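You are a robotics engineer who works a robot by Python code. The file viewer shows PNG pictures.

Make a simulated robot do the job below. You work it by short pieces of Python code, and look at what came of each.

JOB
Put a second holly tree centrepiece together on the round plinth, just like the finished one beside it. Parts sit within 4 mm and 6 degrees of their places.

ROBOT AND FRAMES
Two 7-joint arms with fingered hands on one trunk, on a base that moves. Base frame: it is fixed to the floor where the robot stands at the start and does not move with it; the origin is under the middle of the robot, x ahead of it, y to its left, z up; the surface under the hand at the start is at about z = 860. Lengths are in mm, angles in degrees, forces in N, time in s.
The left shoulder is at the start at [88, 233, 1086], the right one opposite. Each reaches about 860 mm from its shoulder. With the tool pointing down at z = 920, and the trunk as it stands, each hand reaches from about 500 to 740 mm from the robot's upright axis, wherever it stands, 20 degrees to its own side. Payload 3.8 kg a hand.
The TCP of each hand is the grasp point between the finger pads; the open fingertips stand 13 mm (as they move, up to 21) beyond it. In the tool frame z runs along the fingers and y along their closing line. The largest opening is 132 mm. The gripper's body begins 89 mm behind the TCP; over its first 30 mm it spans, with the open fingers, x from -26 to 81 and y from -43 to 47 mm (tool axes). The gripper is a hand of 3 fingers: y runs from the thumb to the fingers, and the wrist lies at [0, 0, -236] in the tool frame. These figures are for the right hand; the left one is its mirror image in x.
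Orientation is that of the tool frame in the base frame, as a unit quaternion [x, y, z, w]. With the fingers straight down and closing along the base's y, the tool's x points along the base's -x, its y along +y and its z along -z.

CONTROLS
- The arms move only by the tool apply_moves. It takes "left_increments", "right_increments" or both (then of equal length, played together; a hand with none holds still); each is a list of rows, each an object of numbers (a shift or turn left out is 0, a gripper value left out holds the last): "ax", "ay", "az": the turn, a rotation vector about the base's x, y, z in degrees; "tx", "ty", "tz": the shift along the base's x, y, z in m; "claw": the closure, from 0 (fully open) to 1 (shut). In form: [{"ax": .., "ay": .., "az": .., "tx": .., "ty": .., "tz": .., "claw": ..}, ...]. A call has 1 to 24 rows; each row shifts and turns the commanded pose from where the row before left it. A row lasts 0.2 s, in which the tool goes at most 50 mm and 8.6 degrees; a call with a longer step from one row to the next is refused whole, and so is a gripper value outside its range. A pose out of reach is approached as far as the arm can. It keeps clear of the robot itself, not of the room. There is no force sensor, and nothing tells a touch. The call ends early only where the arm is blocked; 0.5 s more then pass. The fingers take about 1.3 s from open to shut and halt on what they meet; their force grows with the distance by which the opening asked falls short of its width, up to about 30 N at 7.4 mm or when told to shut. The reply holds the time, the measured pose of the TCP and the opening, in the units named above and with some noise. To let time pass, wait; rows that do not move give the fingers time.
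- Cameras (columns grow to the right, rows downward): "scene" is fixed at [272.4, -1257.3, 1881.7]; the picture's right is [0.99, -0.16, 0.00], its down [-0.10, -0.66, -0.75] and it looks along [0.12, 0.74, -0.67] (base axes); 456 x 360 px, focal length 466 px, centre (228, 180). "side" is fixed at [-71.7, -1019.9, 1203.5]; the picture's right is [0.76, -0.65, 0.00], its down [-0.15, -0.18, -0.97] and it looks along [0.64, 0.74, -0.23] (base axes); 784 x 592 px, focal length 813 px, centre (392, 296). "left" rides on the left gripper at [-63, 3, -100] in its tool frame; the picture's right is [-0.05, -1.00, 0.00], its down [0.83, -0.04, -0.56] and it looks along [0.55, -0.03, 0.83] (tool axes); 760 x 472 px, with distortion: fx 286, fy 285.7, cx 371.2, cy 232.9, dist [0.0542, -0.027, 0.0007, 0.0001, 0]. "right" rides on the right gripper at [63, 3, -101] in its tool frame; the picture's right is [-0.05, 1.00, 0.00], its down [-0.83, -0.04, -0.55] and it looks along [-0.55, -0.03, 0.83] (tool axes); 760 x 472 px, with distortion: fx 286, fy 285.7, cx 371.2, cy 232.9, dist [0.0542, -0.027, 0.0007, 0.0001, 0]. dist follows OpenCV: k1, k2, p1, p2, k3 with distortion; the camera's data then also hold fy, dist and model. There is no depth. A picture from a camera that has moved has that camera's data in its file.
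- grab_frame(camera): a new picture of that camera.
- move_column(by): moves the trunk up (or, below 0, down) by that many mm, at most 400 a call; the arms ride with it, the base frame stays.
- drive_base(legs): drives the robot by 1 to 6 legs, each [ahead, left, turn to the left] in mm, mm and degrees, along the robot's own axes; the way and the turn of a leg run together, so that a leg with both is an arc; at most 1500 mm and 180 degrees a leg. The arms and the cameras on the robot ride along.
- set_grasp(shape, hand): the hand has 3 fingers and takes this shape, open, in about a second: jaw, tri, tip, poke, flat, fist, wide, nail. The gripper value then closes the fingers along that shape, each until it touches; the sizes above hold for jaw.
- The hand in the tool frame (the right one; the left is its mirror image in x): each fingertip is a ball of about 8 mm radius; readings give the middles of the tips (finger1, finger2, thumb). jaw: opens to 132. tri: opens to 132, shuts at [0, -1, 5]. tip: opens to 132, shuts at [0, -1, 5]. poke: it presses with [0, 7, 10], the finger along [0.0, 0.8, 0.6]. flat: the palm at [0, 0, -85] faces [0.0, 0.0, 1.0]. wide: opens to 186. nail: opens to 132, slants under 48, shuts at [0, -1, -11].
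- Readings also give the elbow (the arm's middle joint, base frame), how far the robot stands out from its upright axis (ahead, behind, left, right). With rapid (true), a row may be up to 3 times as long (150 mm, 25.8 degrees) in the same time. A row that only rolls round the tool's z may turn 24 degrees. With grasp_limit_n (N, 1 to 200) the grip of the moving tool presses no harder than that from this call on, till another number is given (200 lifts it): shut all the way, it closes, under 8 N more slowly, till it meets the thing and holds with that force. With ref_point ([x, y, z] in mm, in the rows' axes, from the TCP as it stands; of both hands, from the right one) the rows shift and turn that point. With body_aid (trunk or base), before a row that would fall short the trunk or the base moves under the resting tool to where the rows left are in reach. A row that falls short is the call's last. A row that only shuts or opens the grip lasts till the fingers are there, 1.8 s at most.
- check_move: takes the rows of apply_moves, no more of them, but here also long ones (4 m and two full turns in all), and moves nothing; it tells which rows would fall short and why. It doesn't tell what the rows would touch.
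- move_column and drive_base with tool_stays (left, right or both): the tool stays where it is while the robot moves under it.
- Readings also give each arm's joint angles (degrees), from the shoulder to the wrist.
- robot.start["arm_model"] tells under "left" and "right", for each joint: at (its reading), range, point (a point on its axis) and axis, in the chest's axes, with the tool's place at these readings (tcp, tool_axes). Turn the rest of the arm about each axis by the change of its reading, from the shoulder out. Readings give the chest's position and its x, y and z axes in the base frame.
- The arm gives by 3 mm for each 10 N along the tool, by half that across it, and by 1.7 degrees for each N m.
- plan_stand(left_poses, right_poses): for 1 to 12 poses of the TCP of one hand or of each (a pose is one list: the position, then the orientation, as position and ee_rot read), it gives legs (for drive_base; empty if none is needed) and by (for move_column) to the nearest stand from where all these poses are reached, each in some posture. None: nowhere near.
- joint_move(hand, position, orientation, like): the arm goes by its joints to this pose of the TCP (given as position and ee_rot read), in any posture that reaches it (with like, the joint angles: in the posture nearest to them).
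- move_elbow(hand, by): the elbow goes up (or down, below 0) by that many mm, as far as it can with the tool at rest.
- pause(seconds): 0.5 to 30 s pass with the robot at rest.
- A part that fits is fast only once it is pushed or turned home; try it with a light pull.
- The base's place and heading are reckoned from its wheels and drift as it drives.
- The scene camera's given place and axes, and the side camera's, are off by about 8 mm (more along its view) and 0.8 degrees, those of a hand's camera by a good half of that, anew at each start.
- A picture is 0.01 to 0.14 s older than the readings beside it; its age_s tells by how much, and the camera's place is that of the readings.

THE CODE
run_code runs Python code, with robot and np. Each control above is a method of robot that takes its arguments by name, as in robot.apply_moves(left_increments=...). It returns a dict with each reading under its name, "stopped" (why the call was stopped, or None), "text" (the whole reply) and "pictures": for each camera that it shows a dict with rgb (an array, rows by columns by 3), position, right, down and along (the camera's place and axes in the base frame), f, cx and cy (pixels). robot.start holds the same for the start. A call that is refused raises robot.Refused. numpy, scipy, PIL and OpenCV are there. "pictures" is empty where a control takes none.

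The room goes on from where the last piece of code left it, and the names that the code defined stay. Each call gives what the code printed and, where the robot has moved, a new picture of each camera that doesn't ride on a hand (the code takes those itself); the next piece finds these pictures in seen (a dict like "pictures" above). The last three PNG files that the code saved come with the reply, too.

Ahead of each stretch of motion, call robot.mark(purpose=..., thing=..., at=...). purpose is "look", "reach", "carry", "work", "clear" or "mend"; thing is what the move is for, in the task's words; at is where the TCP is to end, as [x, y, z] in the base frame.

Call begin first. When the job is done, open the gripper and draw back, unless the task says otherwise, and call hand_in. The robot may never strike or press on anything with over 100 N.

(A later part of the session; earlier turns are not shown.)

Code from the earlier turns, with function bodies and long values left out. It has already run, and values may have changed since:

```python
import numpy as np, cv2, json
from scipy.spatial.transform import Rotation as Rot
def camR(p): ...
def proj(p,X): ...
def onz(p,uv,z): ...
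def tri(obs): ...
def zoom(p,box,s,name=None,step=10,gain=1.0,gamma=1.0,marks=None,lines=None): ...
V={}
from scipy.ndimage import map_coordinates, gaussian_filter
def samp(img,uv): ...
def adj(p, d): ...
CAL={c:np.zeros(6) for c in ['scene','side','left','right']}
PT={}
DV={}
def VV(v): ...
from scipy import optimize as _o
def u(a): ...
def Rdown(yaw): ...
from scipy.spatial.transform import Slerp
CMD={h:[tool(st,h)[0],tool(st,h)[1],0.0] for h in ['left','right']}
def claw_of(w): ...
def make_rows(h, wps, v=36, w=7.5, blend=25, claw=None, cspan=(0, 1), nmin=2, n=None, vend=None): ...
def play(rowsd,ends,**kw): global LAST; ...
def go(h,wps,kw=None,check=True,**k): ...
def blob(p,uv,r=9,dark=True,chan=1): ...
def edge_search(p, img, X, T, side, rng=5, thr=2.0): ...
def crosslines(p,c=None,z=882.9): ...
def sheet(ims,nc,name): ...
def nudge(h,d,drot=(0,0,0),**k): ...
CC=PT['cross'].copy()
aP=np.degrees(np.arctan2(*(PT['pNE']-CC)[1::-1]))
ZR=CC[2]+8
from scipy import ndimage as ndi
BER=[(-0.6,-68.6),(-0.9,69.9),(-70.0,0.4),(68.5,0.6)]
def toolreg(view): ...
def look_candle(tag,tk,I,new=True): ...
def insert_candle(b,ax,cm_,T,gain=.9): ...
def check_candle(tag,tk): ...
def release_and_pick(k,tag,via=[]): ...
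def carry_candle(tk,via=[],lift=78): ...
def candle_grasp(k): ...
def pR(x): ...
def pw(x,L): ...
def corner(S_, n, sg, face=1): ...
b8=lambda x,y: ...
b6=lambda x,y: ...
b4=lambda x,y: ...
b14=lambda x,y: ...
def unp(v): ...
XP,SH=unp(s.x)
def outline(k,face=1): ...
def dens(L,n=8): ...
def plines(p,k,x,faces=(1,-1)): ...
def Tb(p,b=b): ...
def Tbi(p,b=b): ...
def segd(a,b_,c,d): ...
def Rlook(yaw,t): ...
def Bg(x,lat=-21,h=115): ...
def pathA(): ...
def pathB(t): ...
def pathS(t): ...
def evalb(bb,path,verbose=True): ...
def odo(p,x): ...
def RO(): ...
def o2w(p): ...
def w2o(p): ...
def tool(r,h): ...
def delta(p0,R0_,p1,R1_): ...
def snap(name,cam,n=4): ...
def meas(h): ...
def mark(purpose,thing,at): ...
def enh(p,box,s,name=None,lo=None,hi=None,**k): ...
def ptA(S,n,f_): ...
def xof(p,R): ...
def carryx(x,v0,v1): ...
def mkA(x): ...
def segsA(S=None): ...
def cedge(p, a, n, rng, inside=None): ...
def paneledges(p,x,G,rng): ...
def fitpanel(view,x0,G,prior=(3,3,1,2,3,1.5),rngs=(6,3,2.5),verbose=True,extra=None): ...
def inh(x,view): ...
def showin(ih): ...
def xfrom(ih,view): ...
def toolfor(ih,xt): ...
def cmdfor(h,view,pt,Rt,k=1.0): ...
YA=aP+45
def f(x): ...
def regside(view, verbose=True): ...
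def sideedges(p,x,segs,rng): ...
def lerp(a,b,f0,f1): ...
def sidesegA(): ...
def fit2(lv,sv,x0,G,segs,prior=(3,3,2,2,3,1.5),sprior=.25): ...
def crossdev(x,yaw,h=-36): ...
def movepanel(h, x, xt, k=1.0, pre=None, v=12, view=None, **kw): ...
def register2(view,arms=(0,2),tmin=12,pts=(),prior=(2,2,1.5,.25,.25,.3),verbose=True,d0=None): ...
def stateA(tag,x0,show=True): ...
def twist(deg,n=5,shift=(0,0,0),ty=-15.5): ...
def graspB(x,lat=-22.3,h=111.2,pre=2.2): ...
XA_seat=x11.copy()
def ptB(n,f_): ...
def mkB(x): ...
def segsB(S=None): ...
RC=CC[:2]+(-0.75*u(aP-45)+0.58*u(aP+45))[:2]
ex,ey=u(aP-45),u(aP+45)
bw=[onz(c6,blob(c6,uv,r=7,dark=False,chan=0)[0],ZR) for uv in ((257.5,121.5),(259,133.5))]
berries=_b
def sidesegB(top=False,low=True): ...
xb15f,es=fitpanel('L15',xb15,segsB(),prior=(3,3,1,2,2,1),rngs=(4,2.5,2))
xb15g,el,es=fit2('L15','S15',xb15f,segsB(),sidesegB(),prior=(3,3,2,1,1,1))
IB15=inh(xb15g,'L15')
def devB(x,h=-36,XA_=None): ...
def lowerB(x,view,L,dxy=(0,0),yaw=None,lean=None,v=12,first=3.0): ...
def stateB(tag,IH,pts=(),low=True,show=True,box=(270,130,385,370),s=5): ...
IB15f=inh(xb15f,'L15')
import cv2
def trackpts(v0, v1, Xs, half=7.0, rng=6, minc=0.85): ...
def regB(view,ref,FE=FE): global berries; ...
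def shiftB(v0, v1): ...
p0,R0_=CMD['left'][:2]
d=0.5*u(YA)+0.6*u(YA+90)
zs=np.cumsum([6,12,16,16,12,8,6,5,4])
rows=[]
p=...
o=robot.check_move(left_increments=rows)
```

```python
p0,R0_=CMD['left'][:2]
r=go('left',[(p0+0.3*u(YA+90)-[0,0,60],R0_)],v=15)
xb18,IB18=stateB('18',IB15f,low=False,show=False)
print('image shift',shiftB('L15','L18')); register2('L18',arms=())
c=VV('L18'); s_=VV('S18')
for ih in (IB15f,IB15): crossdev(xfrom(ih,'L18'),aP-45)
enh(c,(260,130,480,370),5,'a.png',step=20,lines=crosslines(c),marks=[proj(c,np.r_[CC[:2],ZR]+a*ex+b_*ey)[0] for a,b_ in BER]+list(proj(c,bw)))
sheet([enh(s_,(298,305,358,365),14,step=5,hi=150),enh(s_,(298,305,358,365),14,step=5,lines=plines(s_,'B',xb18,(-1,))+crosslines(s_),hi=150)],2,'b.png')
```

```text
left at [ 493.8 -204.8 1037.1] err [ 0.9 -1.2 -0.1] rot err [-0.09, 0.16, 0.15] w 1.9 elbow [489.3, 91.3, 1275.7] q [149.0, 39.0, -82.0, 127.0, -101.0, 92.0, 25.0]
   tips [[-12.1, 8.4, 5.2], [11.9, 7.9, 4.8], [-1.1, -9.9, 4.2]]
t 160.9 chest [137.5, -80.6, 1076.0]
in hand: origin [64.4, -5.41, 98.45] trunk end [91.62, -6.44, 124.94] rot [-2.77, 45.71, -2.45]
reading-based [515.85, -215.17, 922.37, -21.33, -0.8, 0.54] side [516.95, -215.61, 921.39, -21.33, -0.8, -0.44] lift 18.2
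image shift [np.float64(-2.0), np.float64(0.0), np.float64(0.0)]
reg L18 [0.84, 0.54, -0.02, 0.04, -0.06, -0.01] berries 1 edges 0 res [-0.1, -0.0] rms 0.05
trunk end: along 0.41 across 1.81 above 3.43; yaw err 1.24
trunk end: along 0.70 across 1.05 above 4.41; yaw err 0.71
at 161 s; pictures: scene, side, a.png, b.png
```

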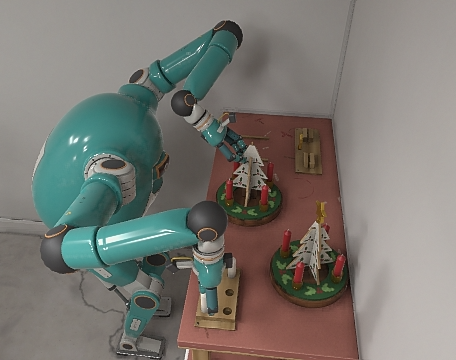

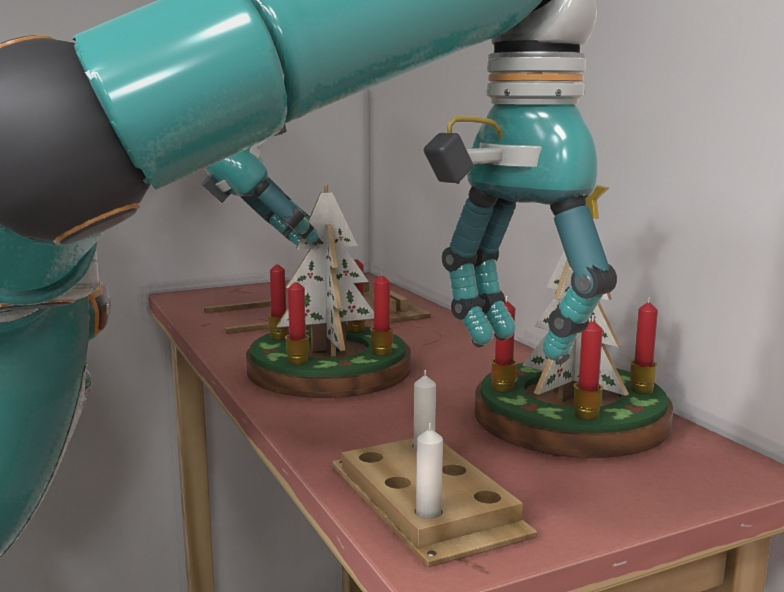

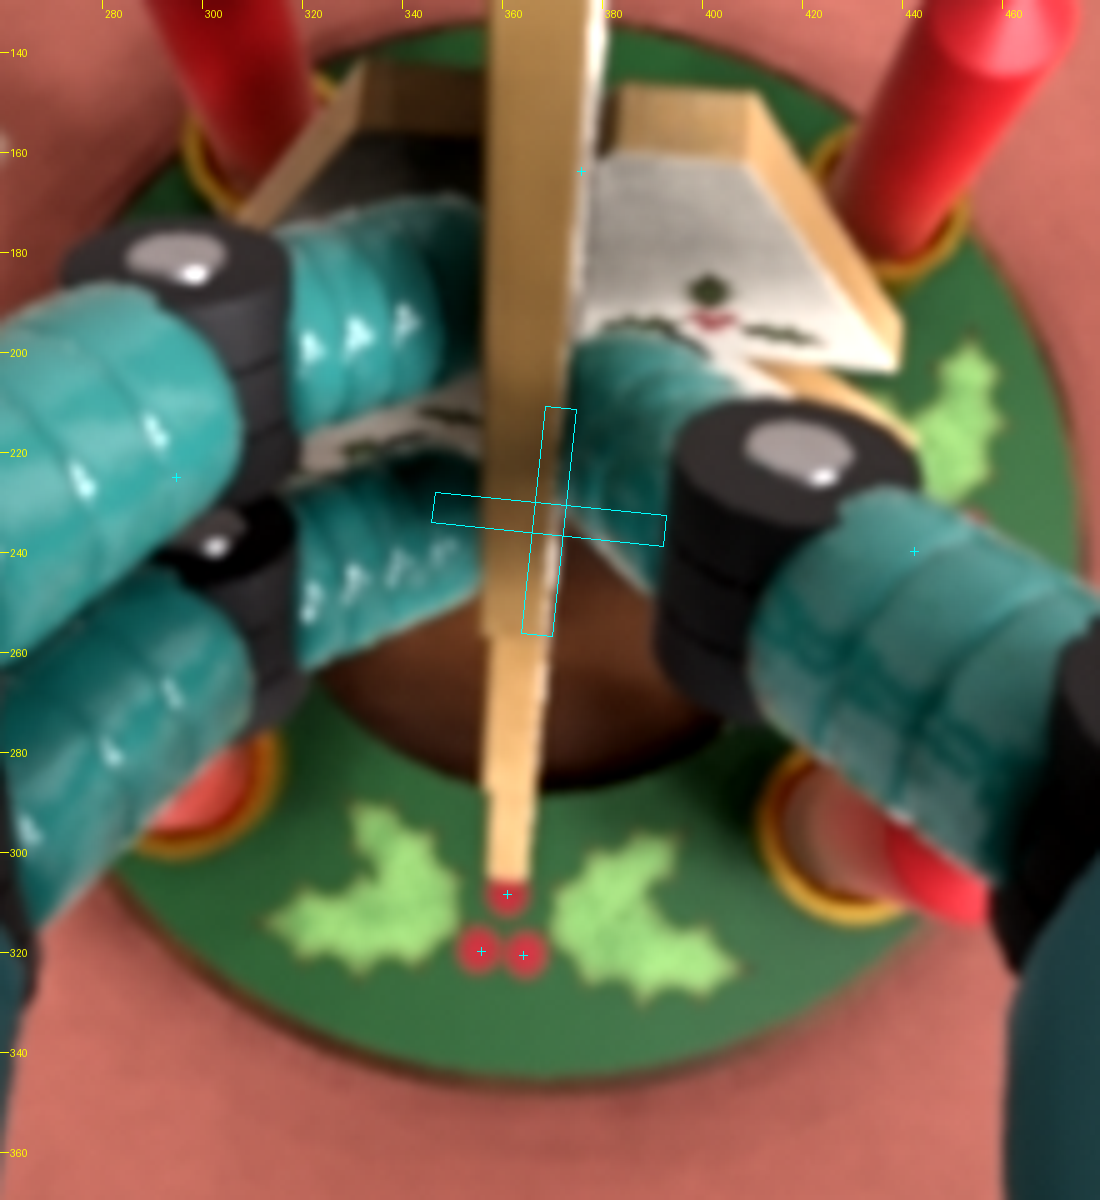

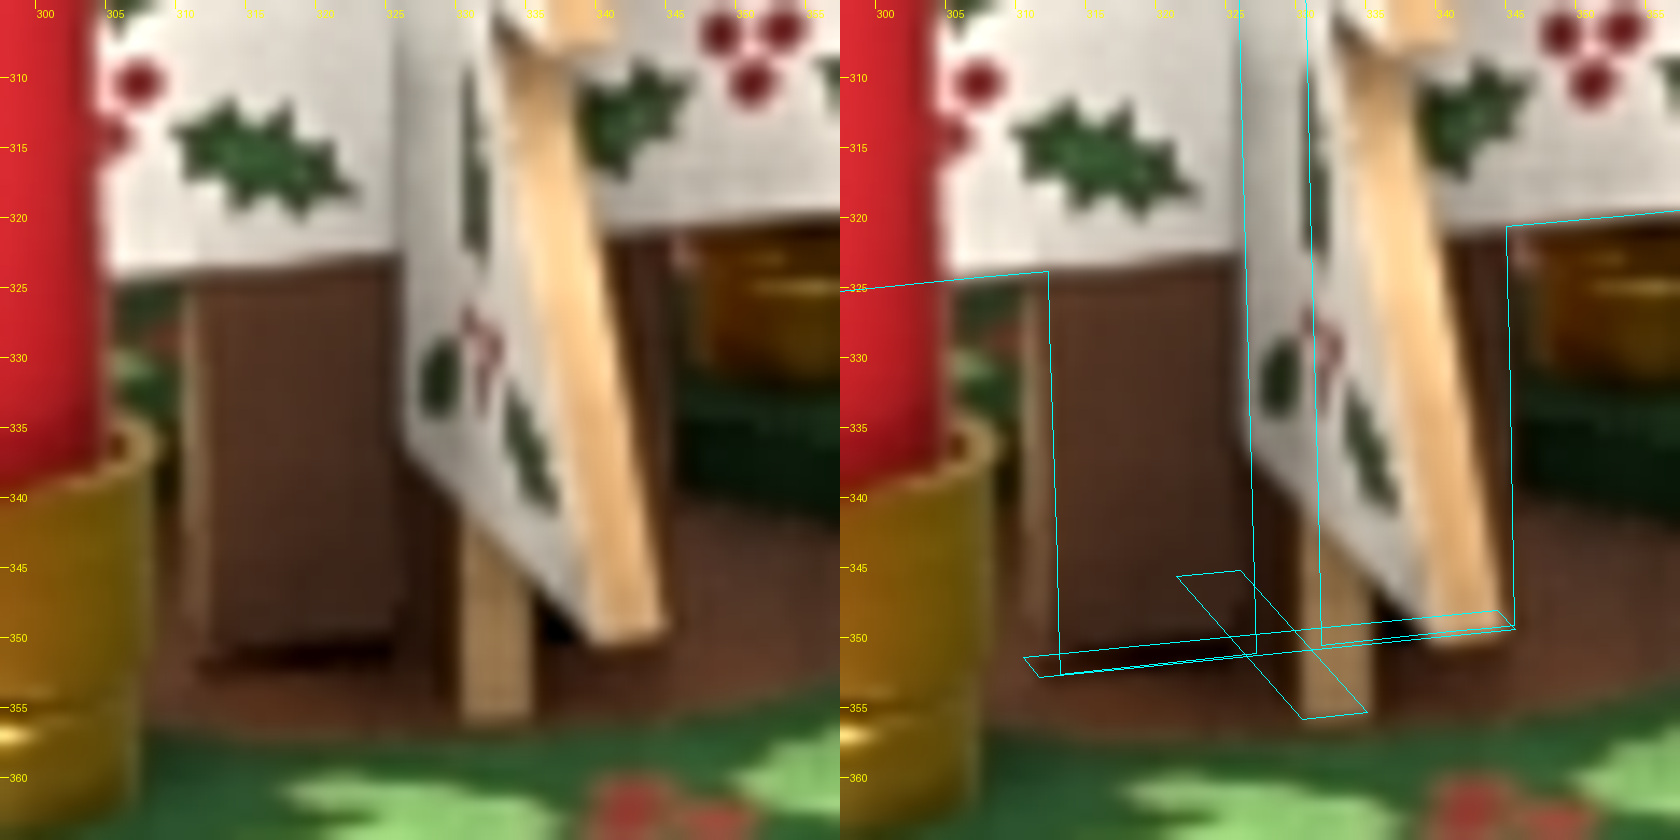

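```python
def ringedges(p,r_,angs,side,rng=3):
    X=np.array([np.r_[RC+r_*u(a)[:2],ZR] for a in angs]); T=np.array([u(a+90) for a in angs]); S=np.array([side*u(a) for a in angs])
    g=p['rgb'][...,1]-p['rgb'][...,0]; e,n,ok,_=edge_search(p,g,X,T,S,rng,2.0); return X[ok],e[ok],n[ok]
def regC(view,pts,outer,inner,verbose=True):
    DV[view]=np.zeros(6); Rc=camR(VV(view)); z=np.zeros(8)
    def W(d): return adj(V[view],CAL['left']+np.r_[Rc@d[:3],Rc@d[3:6]])
    for rng in (4,2.5):
        p=W(z); Eo=ringedges(p,100,outer,1,rng); Ei=ringedges(p,50,inner,-1,rng)
        def f(z):
            p=W(z); r=list(z[:6]/[2,2,1.5,.25,.25,.3])+list(z[6:]/1.0)
            for Y,uv,s in pts: r+=list((proj(p,Y)[0]-uv)/s)
            for (X,e,n),dr in ((Eo,z[6]),(Ei,z[7])):
                if len(X): r+=list((((proj(p,X)-e)*n).sum(1)+dr)/.6)
            return np.array(r)
        s=_o.least_squares(f,z,loss='soft_l1'); z=s.x
    DV[view]=np.r_[Rc@z[:3],Rc@z[3:6]]
    if verbose: print('reg',z.round(2).tolist(),'pts',s.fun[8:8+2*len(pts)].round(1).tolist(),'edges',len(Eo[0]),len(Ei[0]),s.fun[8+2*len(pts):].std().round(2))
    return np.vstack([Eo[1],Ei[1]])
c=VV('L18'); cR=dict(c); cR['rgb']=(c['rgb'][...,0]-c['rgb'][...,1])[...,None]*np.ones(3)
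pts=[(bw[0],blob(cR,(355.2,319.8),r=5,dark=False)[0],.3),(bw[1],blob(cR,(364.7,320.5),r=5,dark=False)[0],.3),(np.r_[PT['gSW'][:2],924],(430.5,295),1),]
print(pts)
ee=regC('L18',pts,list(range(110,205,6))+list(range(255,290,5))+[-38,-34,-30,-14,-10,-6],list(range(115,148,5))+list(range(168,192,5)))
c=VV('L18')
tip=onz(c,(361.3,305.5),xb18[2]); print('B tip in cross frame',(tip-CC)@ex,(tip-CC)@ey)
OA=[((-15.33,2.95,145),(409.7,161.4)),((-15.33,-2.95,145),(411.3,148.8)),((15.33,2.95,145),(330.5,155.3)),((15.33,-2.95,145),(333,142)),((-39.17,2.95,96.6),(438.7,204.2)),((-39.17,-2.95,96.6),(440.3,193.5))]
s=_o.least_squares(lambda x:np.r_[np.ravel([(proj(c,pw(x,L))[0]-uv)/.7 for L,uv in OA]),(x-XA_seat)/[.5,.5,.5,.7,1,1]],XA_seat); print(s.x.round(2),s.fun.round(1)); XA18=s.x
print('A top',(pw(XA18,[0,0,145])-CC)@ex,(pw(XA18,[0,0,145])-CC)@ey)
for ih in (IB15f,IB15,IB18):
    x=xfrom(ih,'L18'); crossdev(x,aP-45); print('   tip',(pw(x,[-66,0,0])-CC)@ey,'h127',(pw(x,[0,0,127])-CC)@ey,'lean',x[4:].round(2))
enh(c,(260,130,480,370),5,'a.png',step=20,marks=list(ee)+[proj(c,pw(XA18,L))[0] for L,_ in OA]+list(proj(c,bw)))
```

```text
[(array([ 443.7, -182.1,  891.2]), array([355.6, 319.5]), 0.3), (array([ 441. , -189. ,  891.2]), array([364.5, 320.3]), 0.3), (array([ 447.7, -245.3,  924. ]), (430.5, 295), 1)]
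reg [0.71, 0.37, -1.01, 0.09, 0.02, -0.14, -0.52, -1.41] pts [0.6, -0.3, -1.0, -0.4, 0.5, 0.5] edges 26 12 0.19
B tip in cross frame -66.22027791527294 0.10979025767698762
[ 516.9 -214.9  903.4   69.    -0.2    0.6] [-0.6  1.4 -1.4 -0.5  1.3  0.1  0.1 -0.8  1.4 -0.6 -0.2  0.2 -0.   0.6  0.4  0.2  0.   0.5]
A top -0.4977280931383471 1.5830787529476742
trunk end: along -0.06 across 1.57 above 2.36; yaw err 1.11
   tip 0.4584471814172507 h127 2.352452633655269 lean [-0.3  0.3]
trunk end: along 0.22 across 0.81 above 3.33; yaw err 0.58
   tip 0.4330965135284817 h127 2.104394599130101 lean [-0.5  0. ]
trunk end: along -0.80 across -0.14 above 2.10; yaw err -0.02
   tip 0.3427639930188642 h127 1.931176648113179 lean [-0.7  0.6]
at 161 s; pictures: a.png
```

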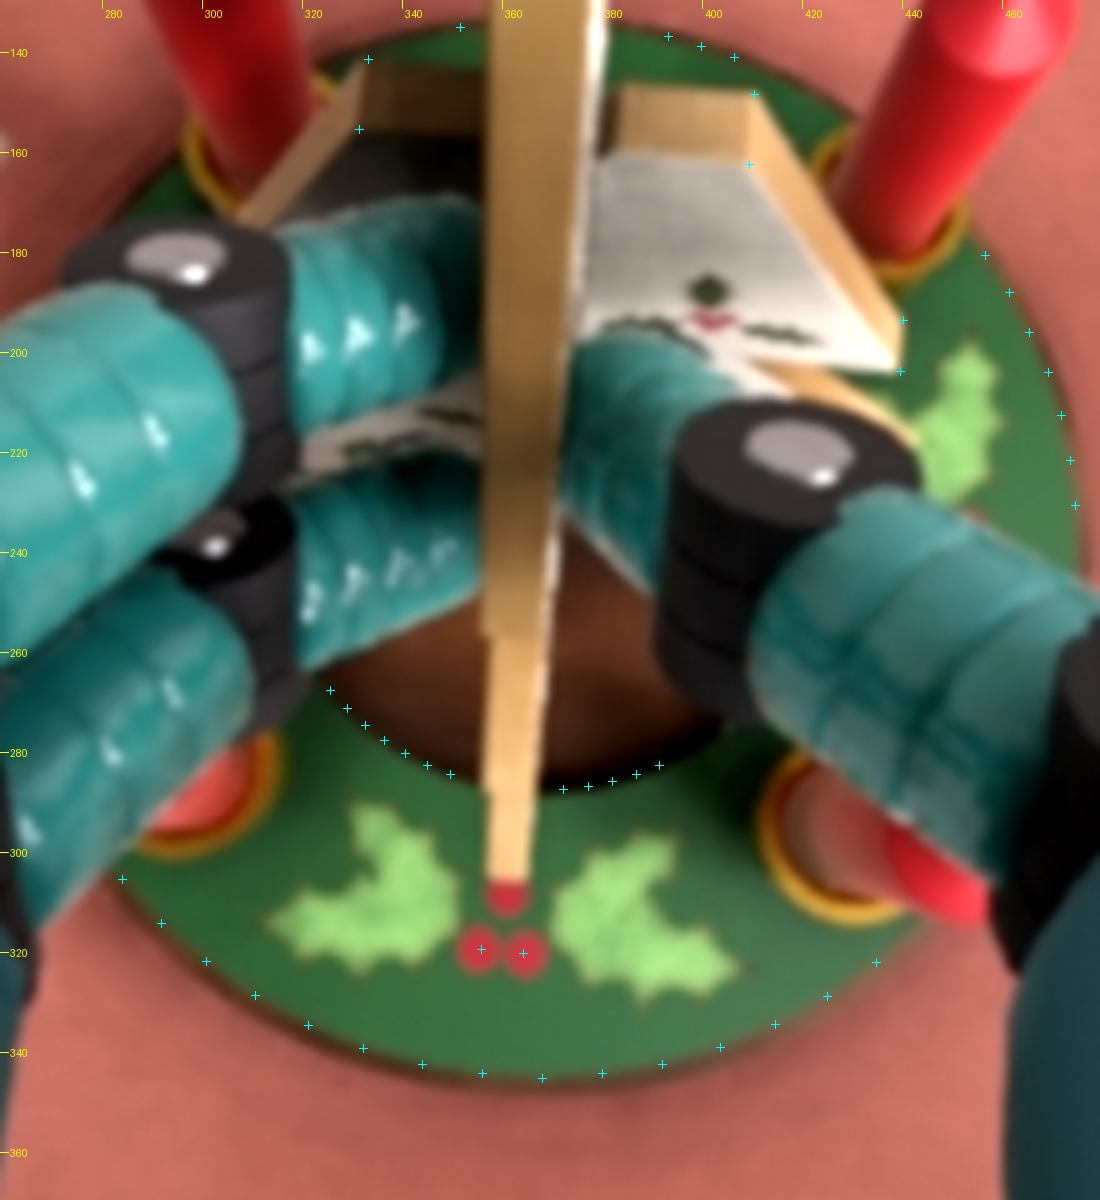

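```python
x=xfrom(IB15,'L18'); x[2]=921.8
r=lowerB(x,'L18',12,dxy=(-0.75*ey-0.3*ex)[:2],yaw=x[3]-0.4,lean=(0,x[5]),v=2.5,first=0.8)
xb19,IB19=stateB('19',IB15f,low=False,show=False); print('image shift',shiftB('L18','L19'))
c=VV('L19'); s_=VV('S19')
sheet([enh(VV('S18'),(298,305,358,365),14,step=5,hi=150),enh(s_,(298,305,358,365),14,step=5,hi=150)],2,'b.png')
print(np.abs(V['L19']['rgb'][40:110,360:385]-V['L18']['rgb'][40:110,360:385]).mean())
```

```text
left at [ 493.2 -207.3 1030.5] err [ 1.  -2.5 -0.1] rot err [-0.07, 0.1, -0.0] w 1.9 elbow [489.5, 88.5, 1274.1] q [149.0, 38.0, -82.0, 127.0, -102.0, 92.0, 25.0]
   tips [[-12.1, 8.4, 5.2], [11.9, 7.9, 4.8], [-1.1, -9.9, 4.2]]
t 162.2 chest [137.4, -80.5, 1076.0]
in hand: origin [64.2, -4.89, 98.71] trunk end [91.37, -5.82, 125.26] rot [-2.43, 45.6, -2.05]
reading-based [514.4, -214.99, 915.35, -21.35, -0.1, 0.52] side [515.99, -215.61, 916.07, -21.35, -0.1, 0.1] lift 12.9
image shift [np.float64(0.0), np.float64(0.0), np.float64(0.0)]
1.5402476190476189
at 162 s; pictures: scene, side, b.png
```

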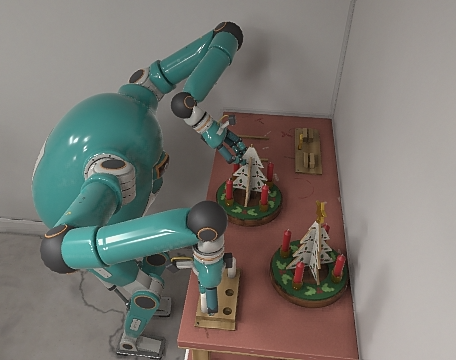

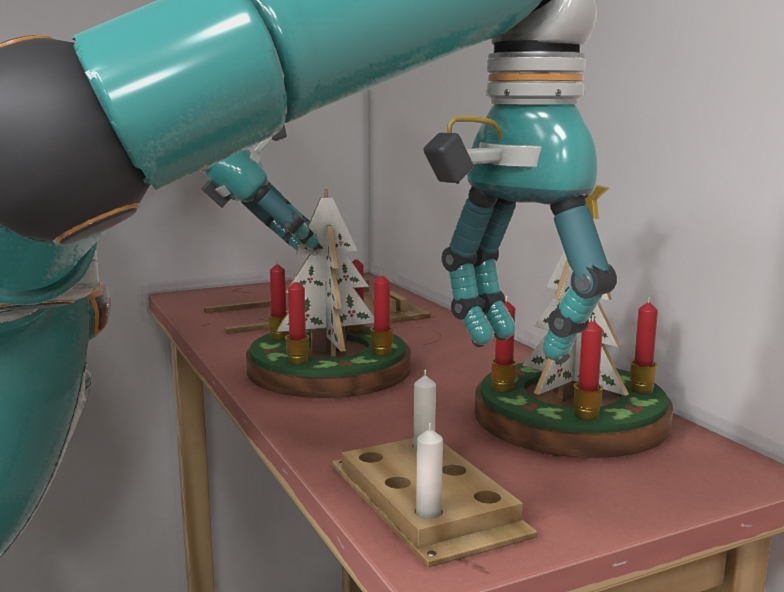

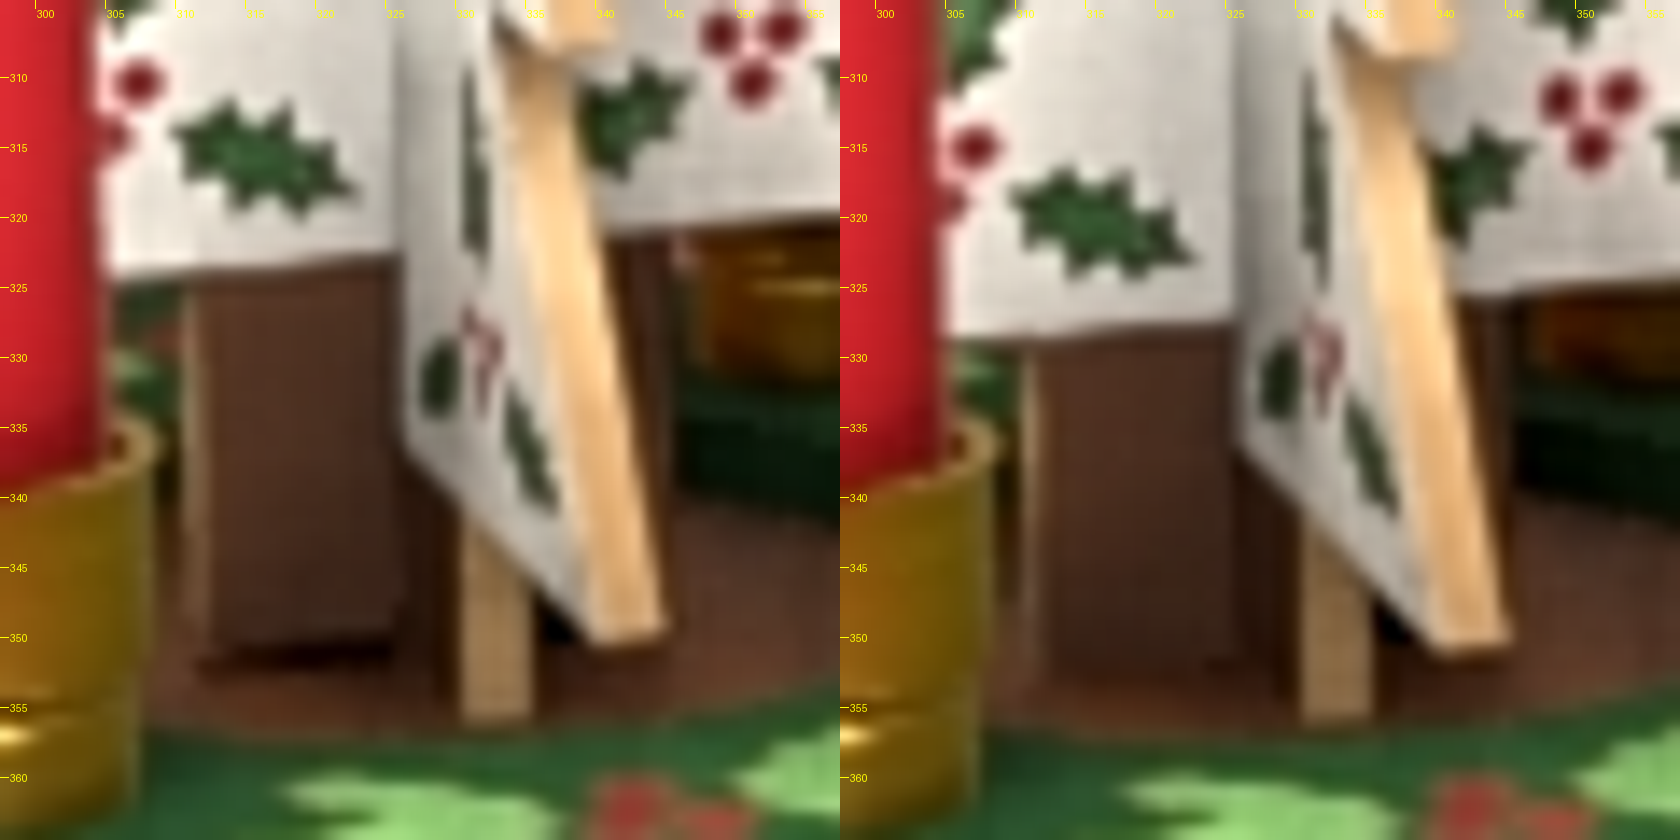

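```python
mark('work','tree panel with the slot at the bottom',CMD['left'][0]-[0,0,13])
r=nudge('left',(0,0,-15.5),v=6)
xb20,IB20=stateB('20',IB15f,low=False,box=(270,185,385,370),s=5); print('image shift',shiftB('L19','L20'))
print(np.abs(V['L20']['rgb'][40:110,360:385]-V['L19']['rgb'][40:110,360:385]).mean())
```

```text
left at [ 491.8 -207.1 1019.3] err [-0.4 -2.3  4.2] rot err [-0.17, 0.01, 0.21] w 2.0 elbow [492.8, 85.3, 1272.3] q [148.0, 37.0, -83.0, 128.0, -104.0, 92.0, 27.0]
   tips [[-12.1, 8.4, 5.2], [11.9, 7.9, 4.8], [-1.1, -9.9, 4.2]]
t 163.2 chest [137.0, -80.4, 1076.1]
in hand: origin [64.0, -2.17, 98.69] trunk end [91.1, -2.53, 125.32] rot [-0.84, 45.51, -0.54]
reading-based [516.21, -215.07, 903.14, -19.47, 0.63, 0.09] side [516.65, -215.22, 902.99, -19.47, 0.63, 0.1] lift -0.2
image shift [np.float64(1.0), np.float64(0.0), np.float64(-1.0)]
6.392019047619049
at 163 s; pictures: scene, side, b.png
```

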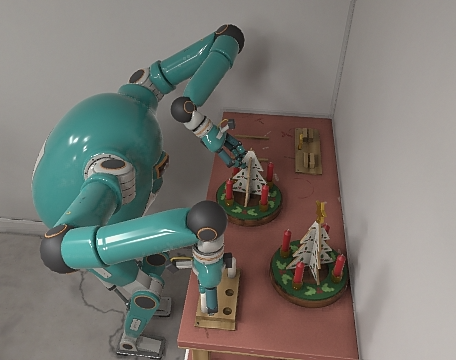

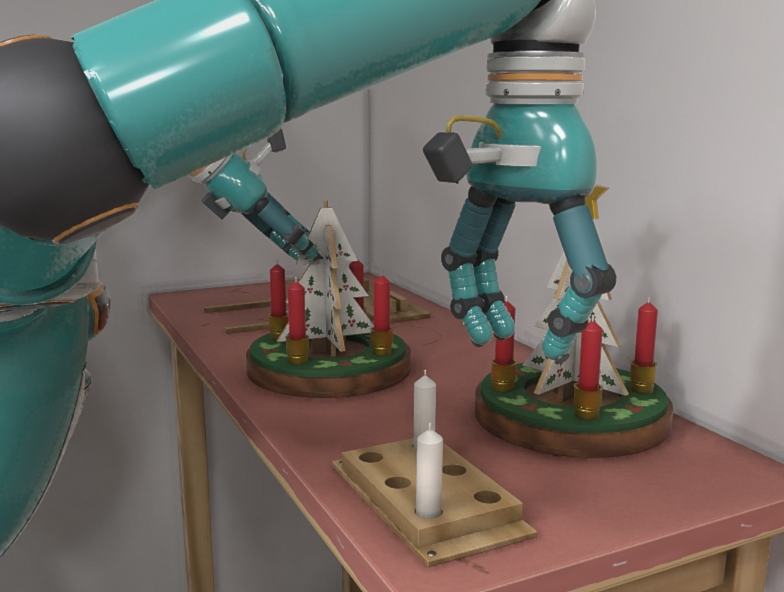

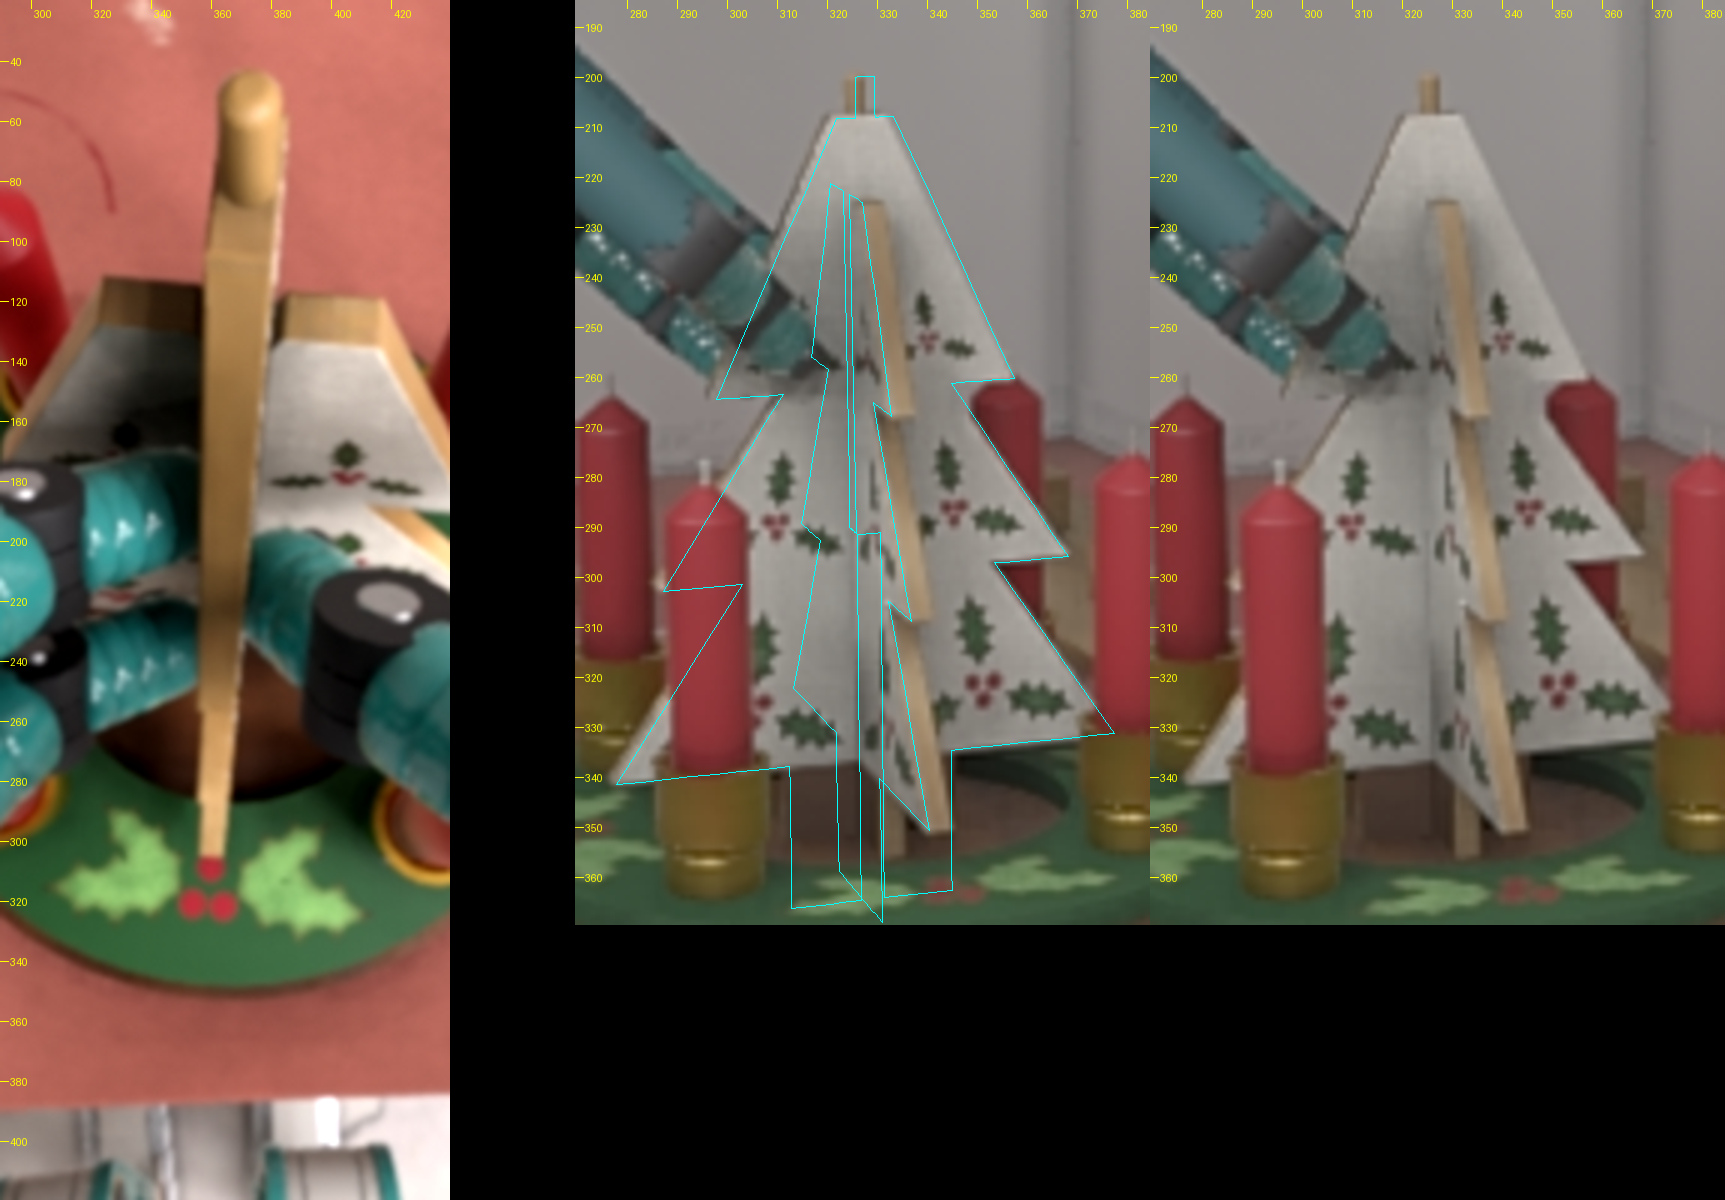

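```python
SS=dict(R=29.,r=12.5,t=4.,hc=36.5)
def starol(S=None,f_=1):
    S=S or SS; return np.array([[(S['R'] if k%2==0 else S['r'])*np.cos(np.radians(90+36*k)),f_*S['t'],S['hc']+(S['R'] if k%2==0 else S['r'])*np.sin(np.radians(90+36*k))] for k in range(11)])
def slines(p,x,S=None):
    S=S or SS; L=[proj(p,pw(x,starol(S,f_))) for f_ in (1,-1)]
    for h in (0,11): L.append(proj(p,pw(x,[[6.25*np.cos(a),6.25*np.sin(a),h] for a in np.linspace(0,6.29,25)])))
    return L
XS=np.array([749,25,865,75.4,0,0.]); ims=[]
for v,s in (('L12',5),('L13',5),('L3',5),('L15',5),('left_b',5)):
    p=VV(v); i=proj(p,pw(XS,[0,0,35]))[0].astype(int); i[1]=max(i[1],50); print(v,i)
    ims.append(enh(p,(i[0]-50,i[1]-50,i[0]+50,i[1]+50),s,lines=slines(p,XS)))
sheet(ims,3,'a.png')
p=VV('side_a'); xm=np.r_[XP['M'][:2],1068,XP['M'][3],0,0]; print(XP['M'])
sheet([zoom(p,(550,155,620,240),10,lines=slines(p,xm),gamma=.8),zoom(p,(550,155,620,240),10,lines=slines(p,xm+[0,0,0,90,0,0]),gamma=.8)],2,'b.png')
```

```text
L12 [330 271]
L13 [322 310]
L3 [326  50]
L15 [175 157]
left_b [574  50]
[ 624.5 -517.1  903.5   92.7    0.2    0.1]
at 163 s; pictures: a.png, b.png
```

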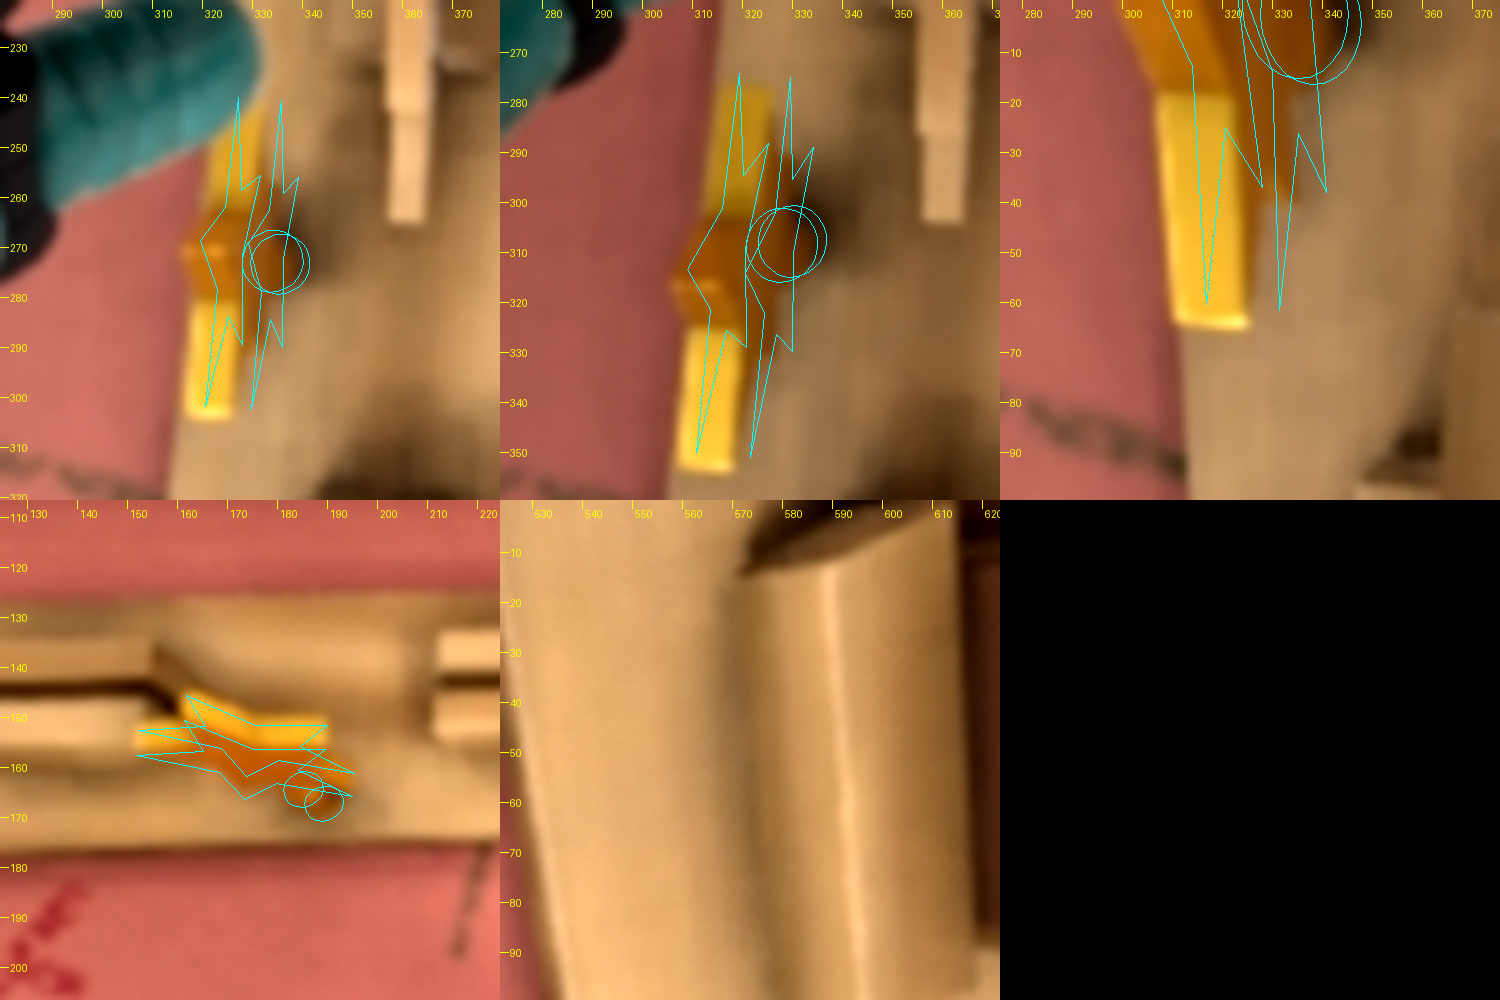

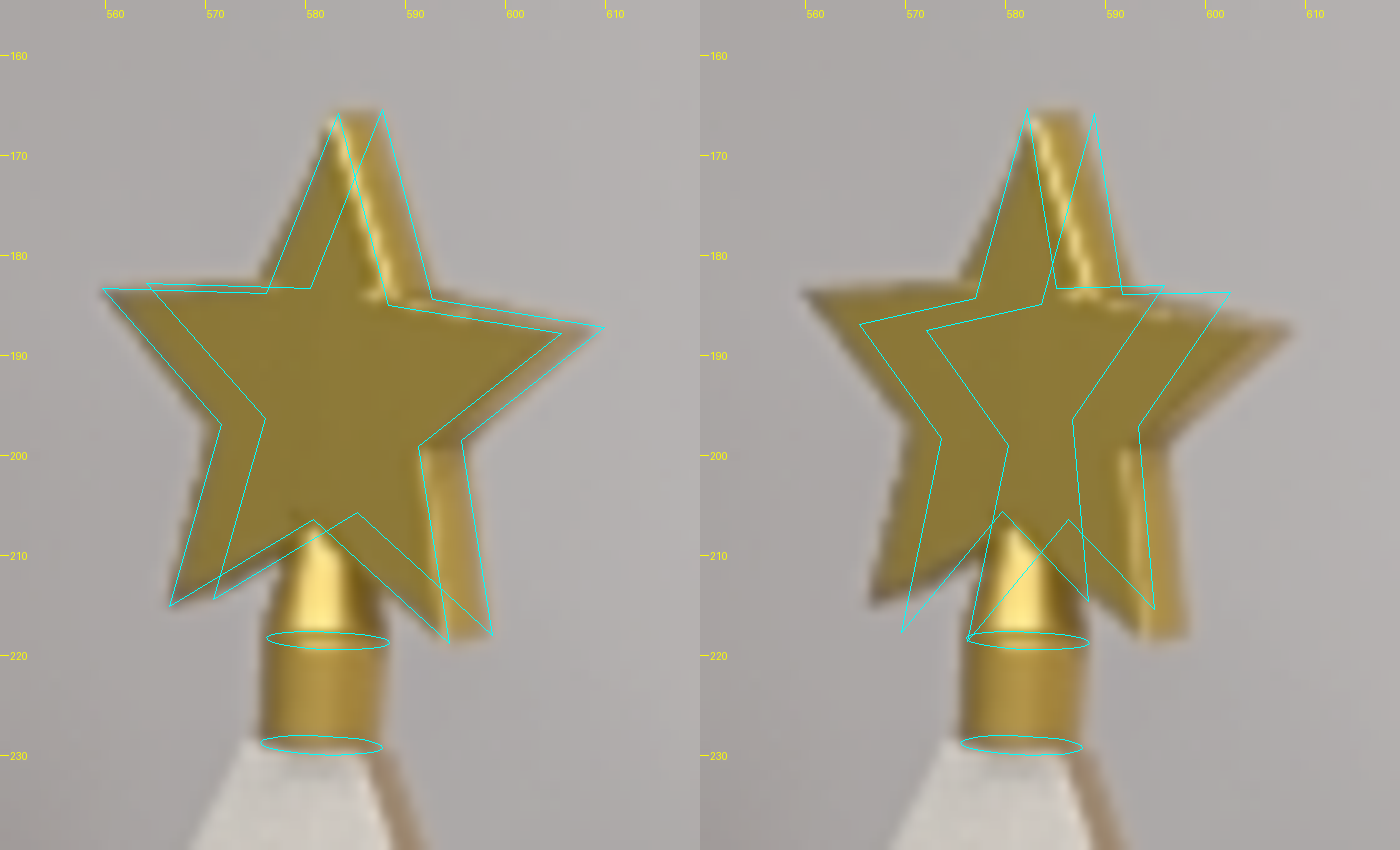

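```python
XS=np.array([745.7,24.3,865,75.4,0,0.])
p0,R0_=CMD['left'][:2]
mark('clear','tree panel with the slot at the bottom',p0-22*ex+[0,0,95])
rows=[dict(delta(p0,R0_,p0+(np.array([0,0,2.6])-0.6*ex)/3,R0_),claw=float(1+(claw_of(26)-1)*k/3)) for k in (1,2,3)]
r=play({'left':rows},{'left':[p0+np.array([0,0,2.6])-0.6*ex,R0_,claw_of(26)]})
c=snap('L21','left',n=10); s_=snap('S21','side',n=10)
sheet([enh(c,(260,20,480,360),3,step=20),zoom(s_,(270,185,385,370),5,gamma=.8)],2,'b.png')
```

```text
left at [ 491.8 -206.8 1018.7] err [ 0.2 -2.2  1. ] rot err [-0.05, 0.21, -0.01] w 25.4 elbow [496.5, 84.0, 1270.4] q [148.0, 37.0, -83.0, 128.0, -104.0, 92.0, 27.0]
   tips [[-12.2, 20.9, 5.5], [11.9, 21.1, 4.7], [0.0, -22.4, 4.0]]
t 164.8 chest [137.4, -80.5, 1076.0]
at 165 s; pictures: scene, side, b.png
```

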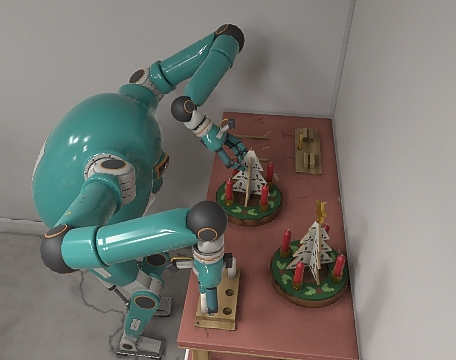

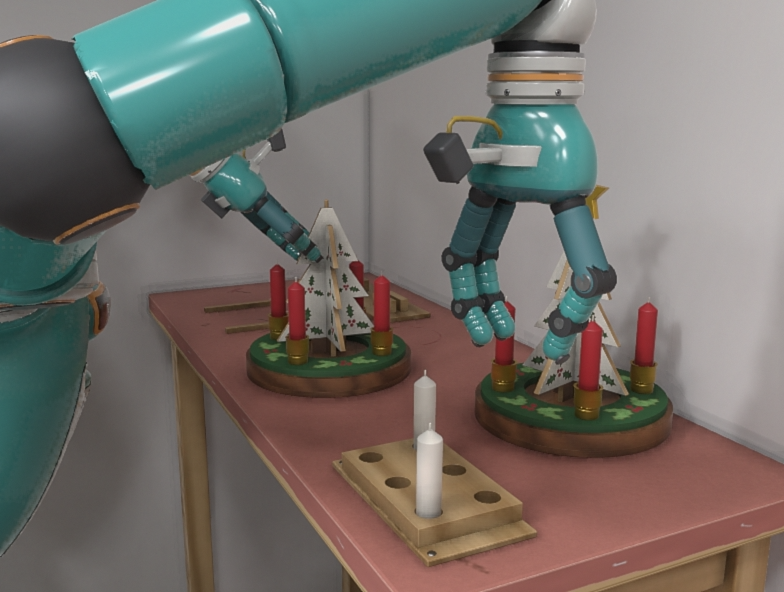

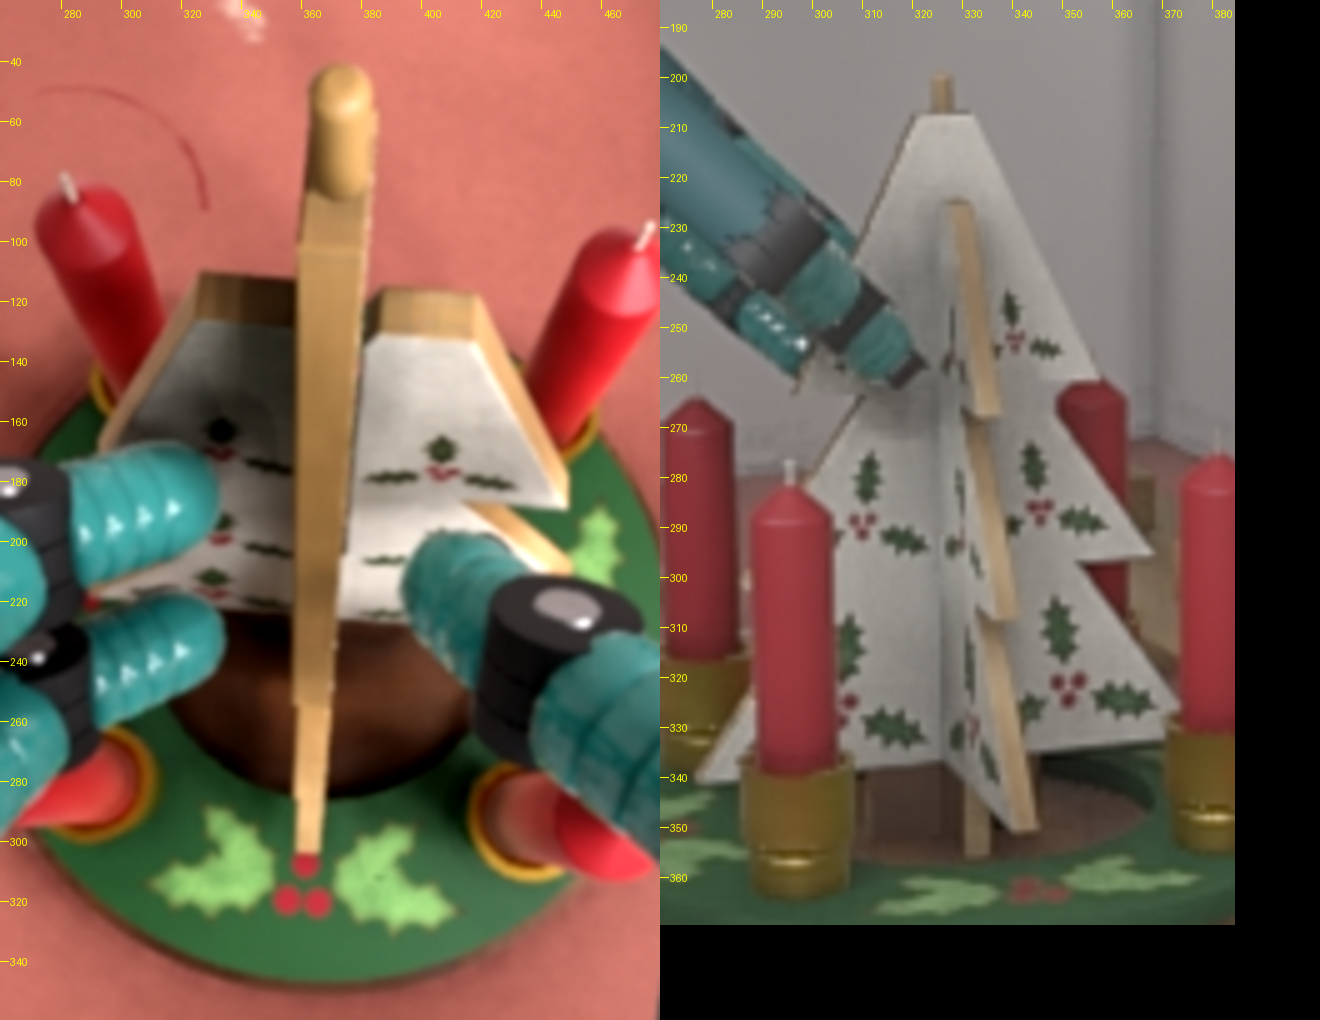

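```python
c=VV('L21'); cR=dict(c); cR['rgb']=(c['rgb'][...,0]-c['rgb'][...,1])[...,None]*np.ones(3)
pts=[(bw[0],blob(cR,(355.3,319.5),r=6,dark=False)[0],.3),(bw[1],blob(cR,(365.3,320.3),r=6,dark=False)[0],.3),(np.r_[PT['pNE'][:2],995.5],(281,77.5),1.5),(np.r_[PT['pSE'][:2],995.5],(476.5,94),1.5)]
regC('L21',pts,list(range(120,200,6))+list(range(255,285,5)),list(range(115,148,5))+list(range(168,200,5)))
c=VV('L21'); s_=VV('S21')
PEG,e=tri([(c,(373.5,51.5)),(s_,(326.1,200.2))]); print('peg top',PEG,e,(PEG-CC)@ex,(PEG-CC)@ey)
p0,R0_=CMD['left'][:2]
RS=Rot.from_rotvec(u(75.4)*np.radians(1.5))*Rdown(75.4); Rm=Slerp([0,1],Rot.concatenate([R0_,RS]))
hv=np.r_[XS[:2],962]+[0.5,2.3,0]
wps=[(p0-24*ex+[0,0,40],R0_),(p0-24*ex+[0,0,98],R0_),((590,-85,1100),Rm(.45)),(hv+[-10,-8,45],Rm(.95)),(hv,RS)]
rows,end=make_rows('left',wps,v=34,w=7.5,blend=22); print(len(rows))
o=robot.check_move(left_increments=rows); print(o['text'][:200]); assert 'every row is in reach' in o['text']
mark('reach','star',np.r_[XS[:2],909])
r=play({'left':rows},{'left':end})
c=snap('L22','left',n=12); s_=snap('S22','side',n=12)
enh(c,(280,60,460,260),6,'a.png',step=20,lines=slines(c,XS))
zoom(s_,(270,185,385,370),6,'b.png',gamma=.8)
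```

```text
reg [0.22, 1.13, 0.33, 0.18, -0.04, -0.13, -0.87, -1.46] pts [-0.6, -0.1, 0.4, 0.0, 0.1, 0.1, 0.3, 0.1] edges 20 14 0.16
peg top [ 516.2 -215.2 1076.1] [[0.4, -2.7], [-0.3, 0.3]] -0.44946615900122644 -0.3280940590969231
20
every row is in reach
left fingertips at the last pose, as now bent (base frame): [[729.0, 47.0, 957.0], [723.0, 24.0, 958.0], [767.0, 25.0, 958.0]]
left at [746.2  26.5 961.4] err [ 0.  -0.1 -0.6] rot err [-0.14, -0.26, -0.09] w 25.7 elbow [527.7, 227.0, 1174.4] q [125.0, 61.0, -86.0, 69.0, -74.0, 94.0, 33.0]
   tips [[-12.2, 20.9, 5.5], [11.9, 21.1, 4.7], [0.0, -22.4, 4.0]]
t 169.3 chest [138.9, -81.1, 1074.8]
at 169 s; pictures: scene, side, a.png, b.png
```

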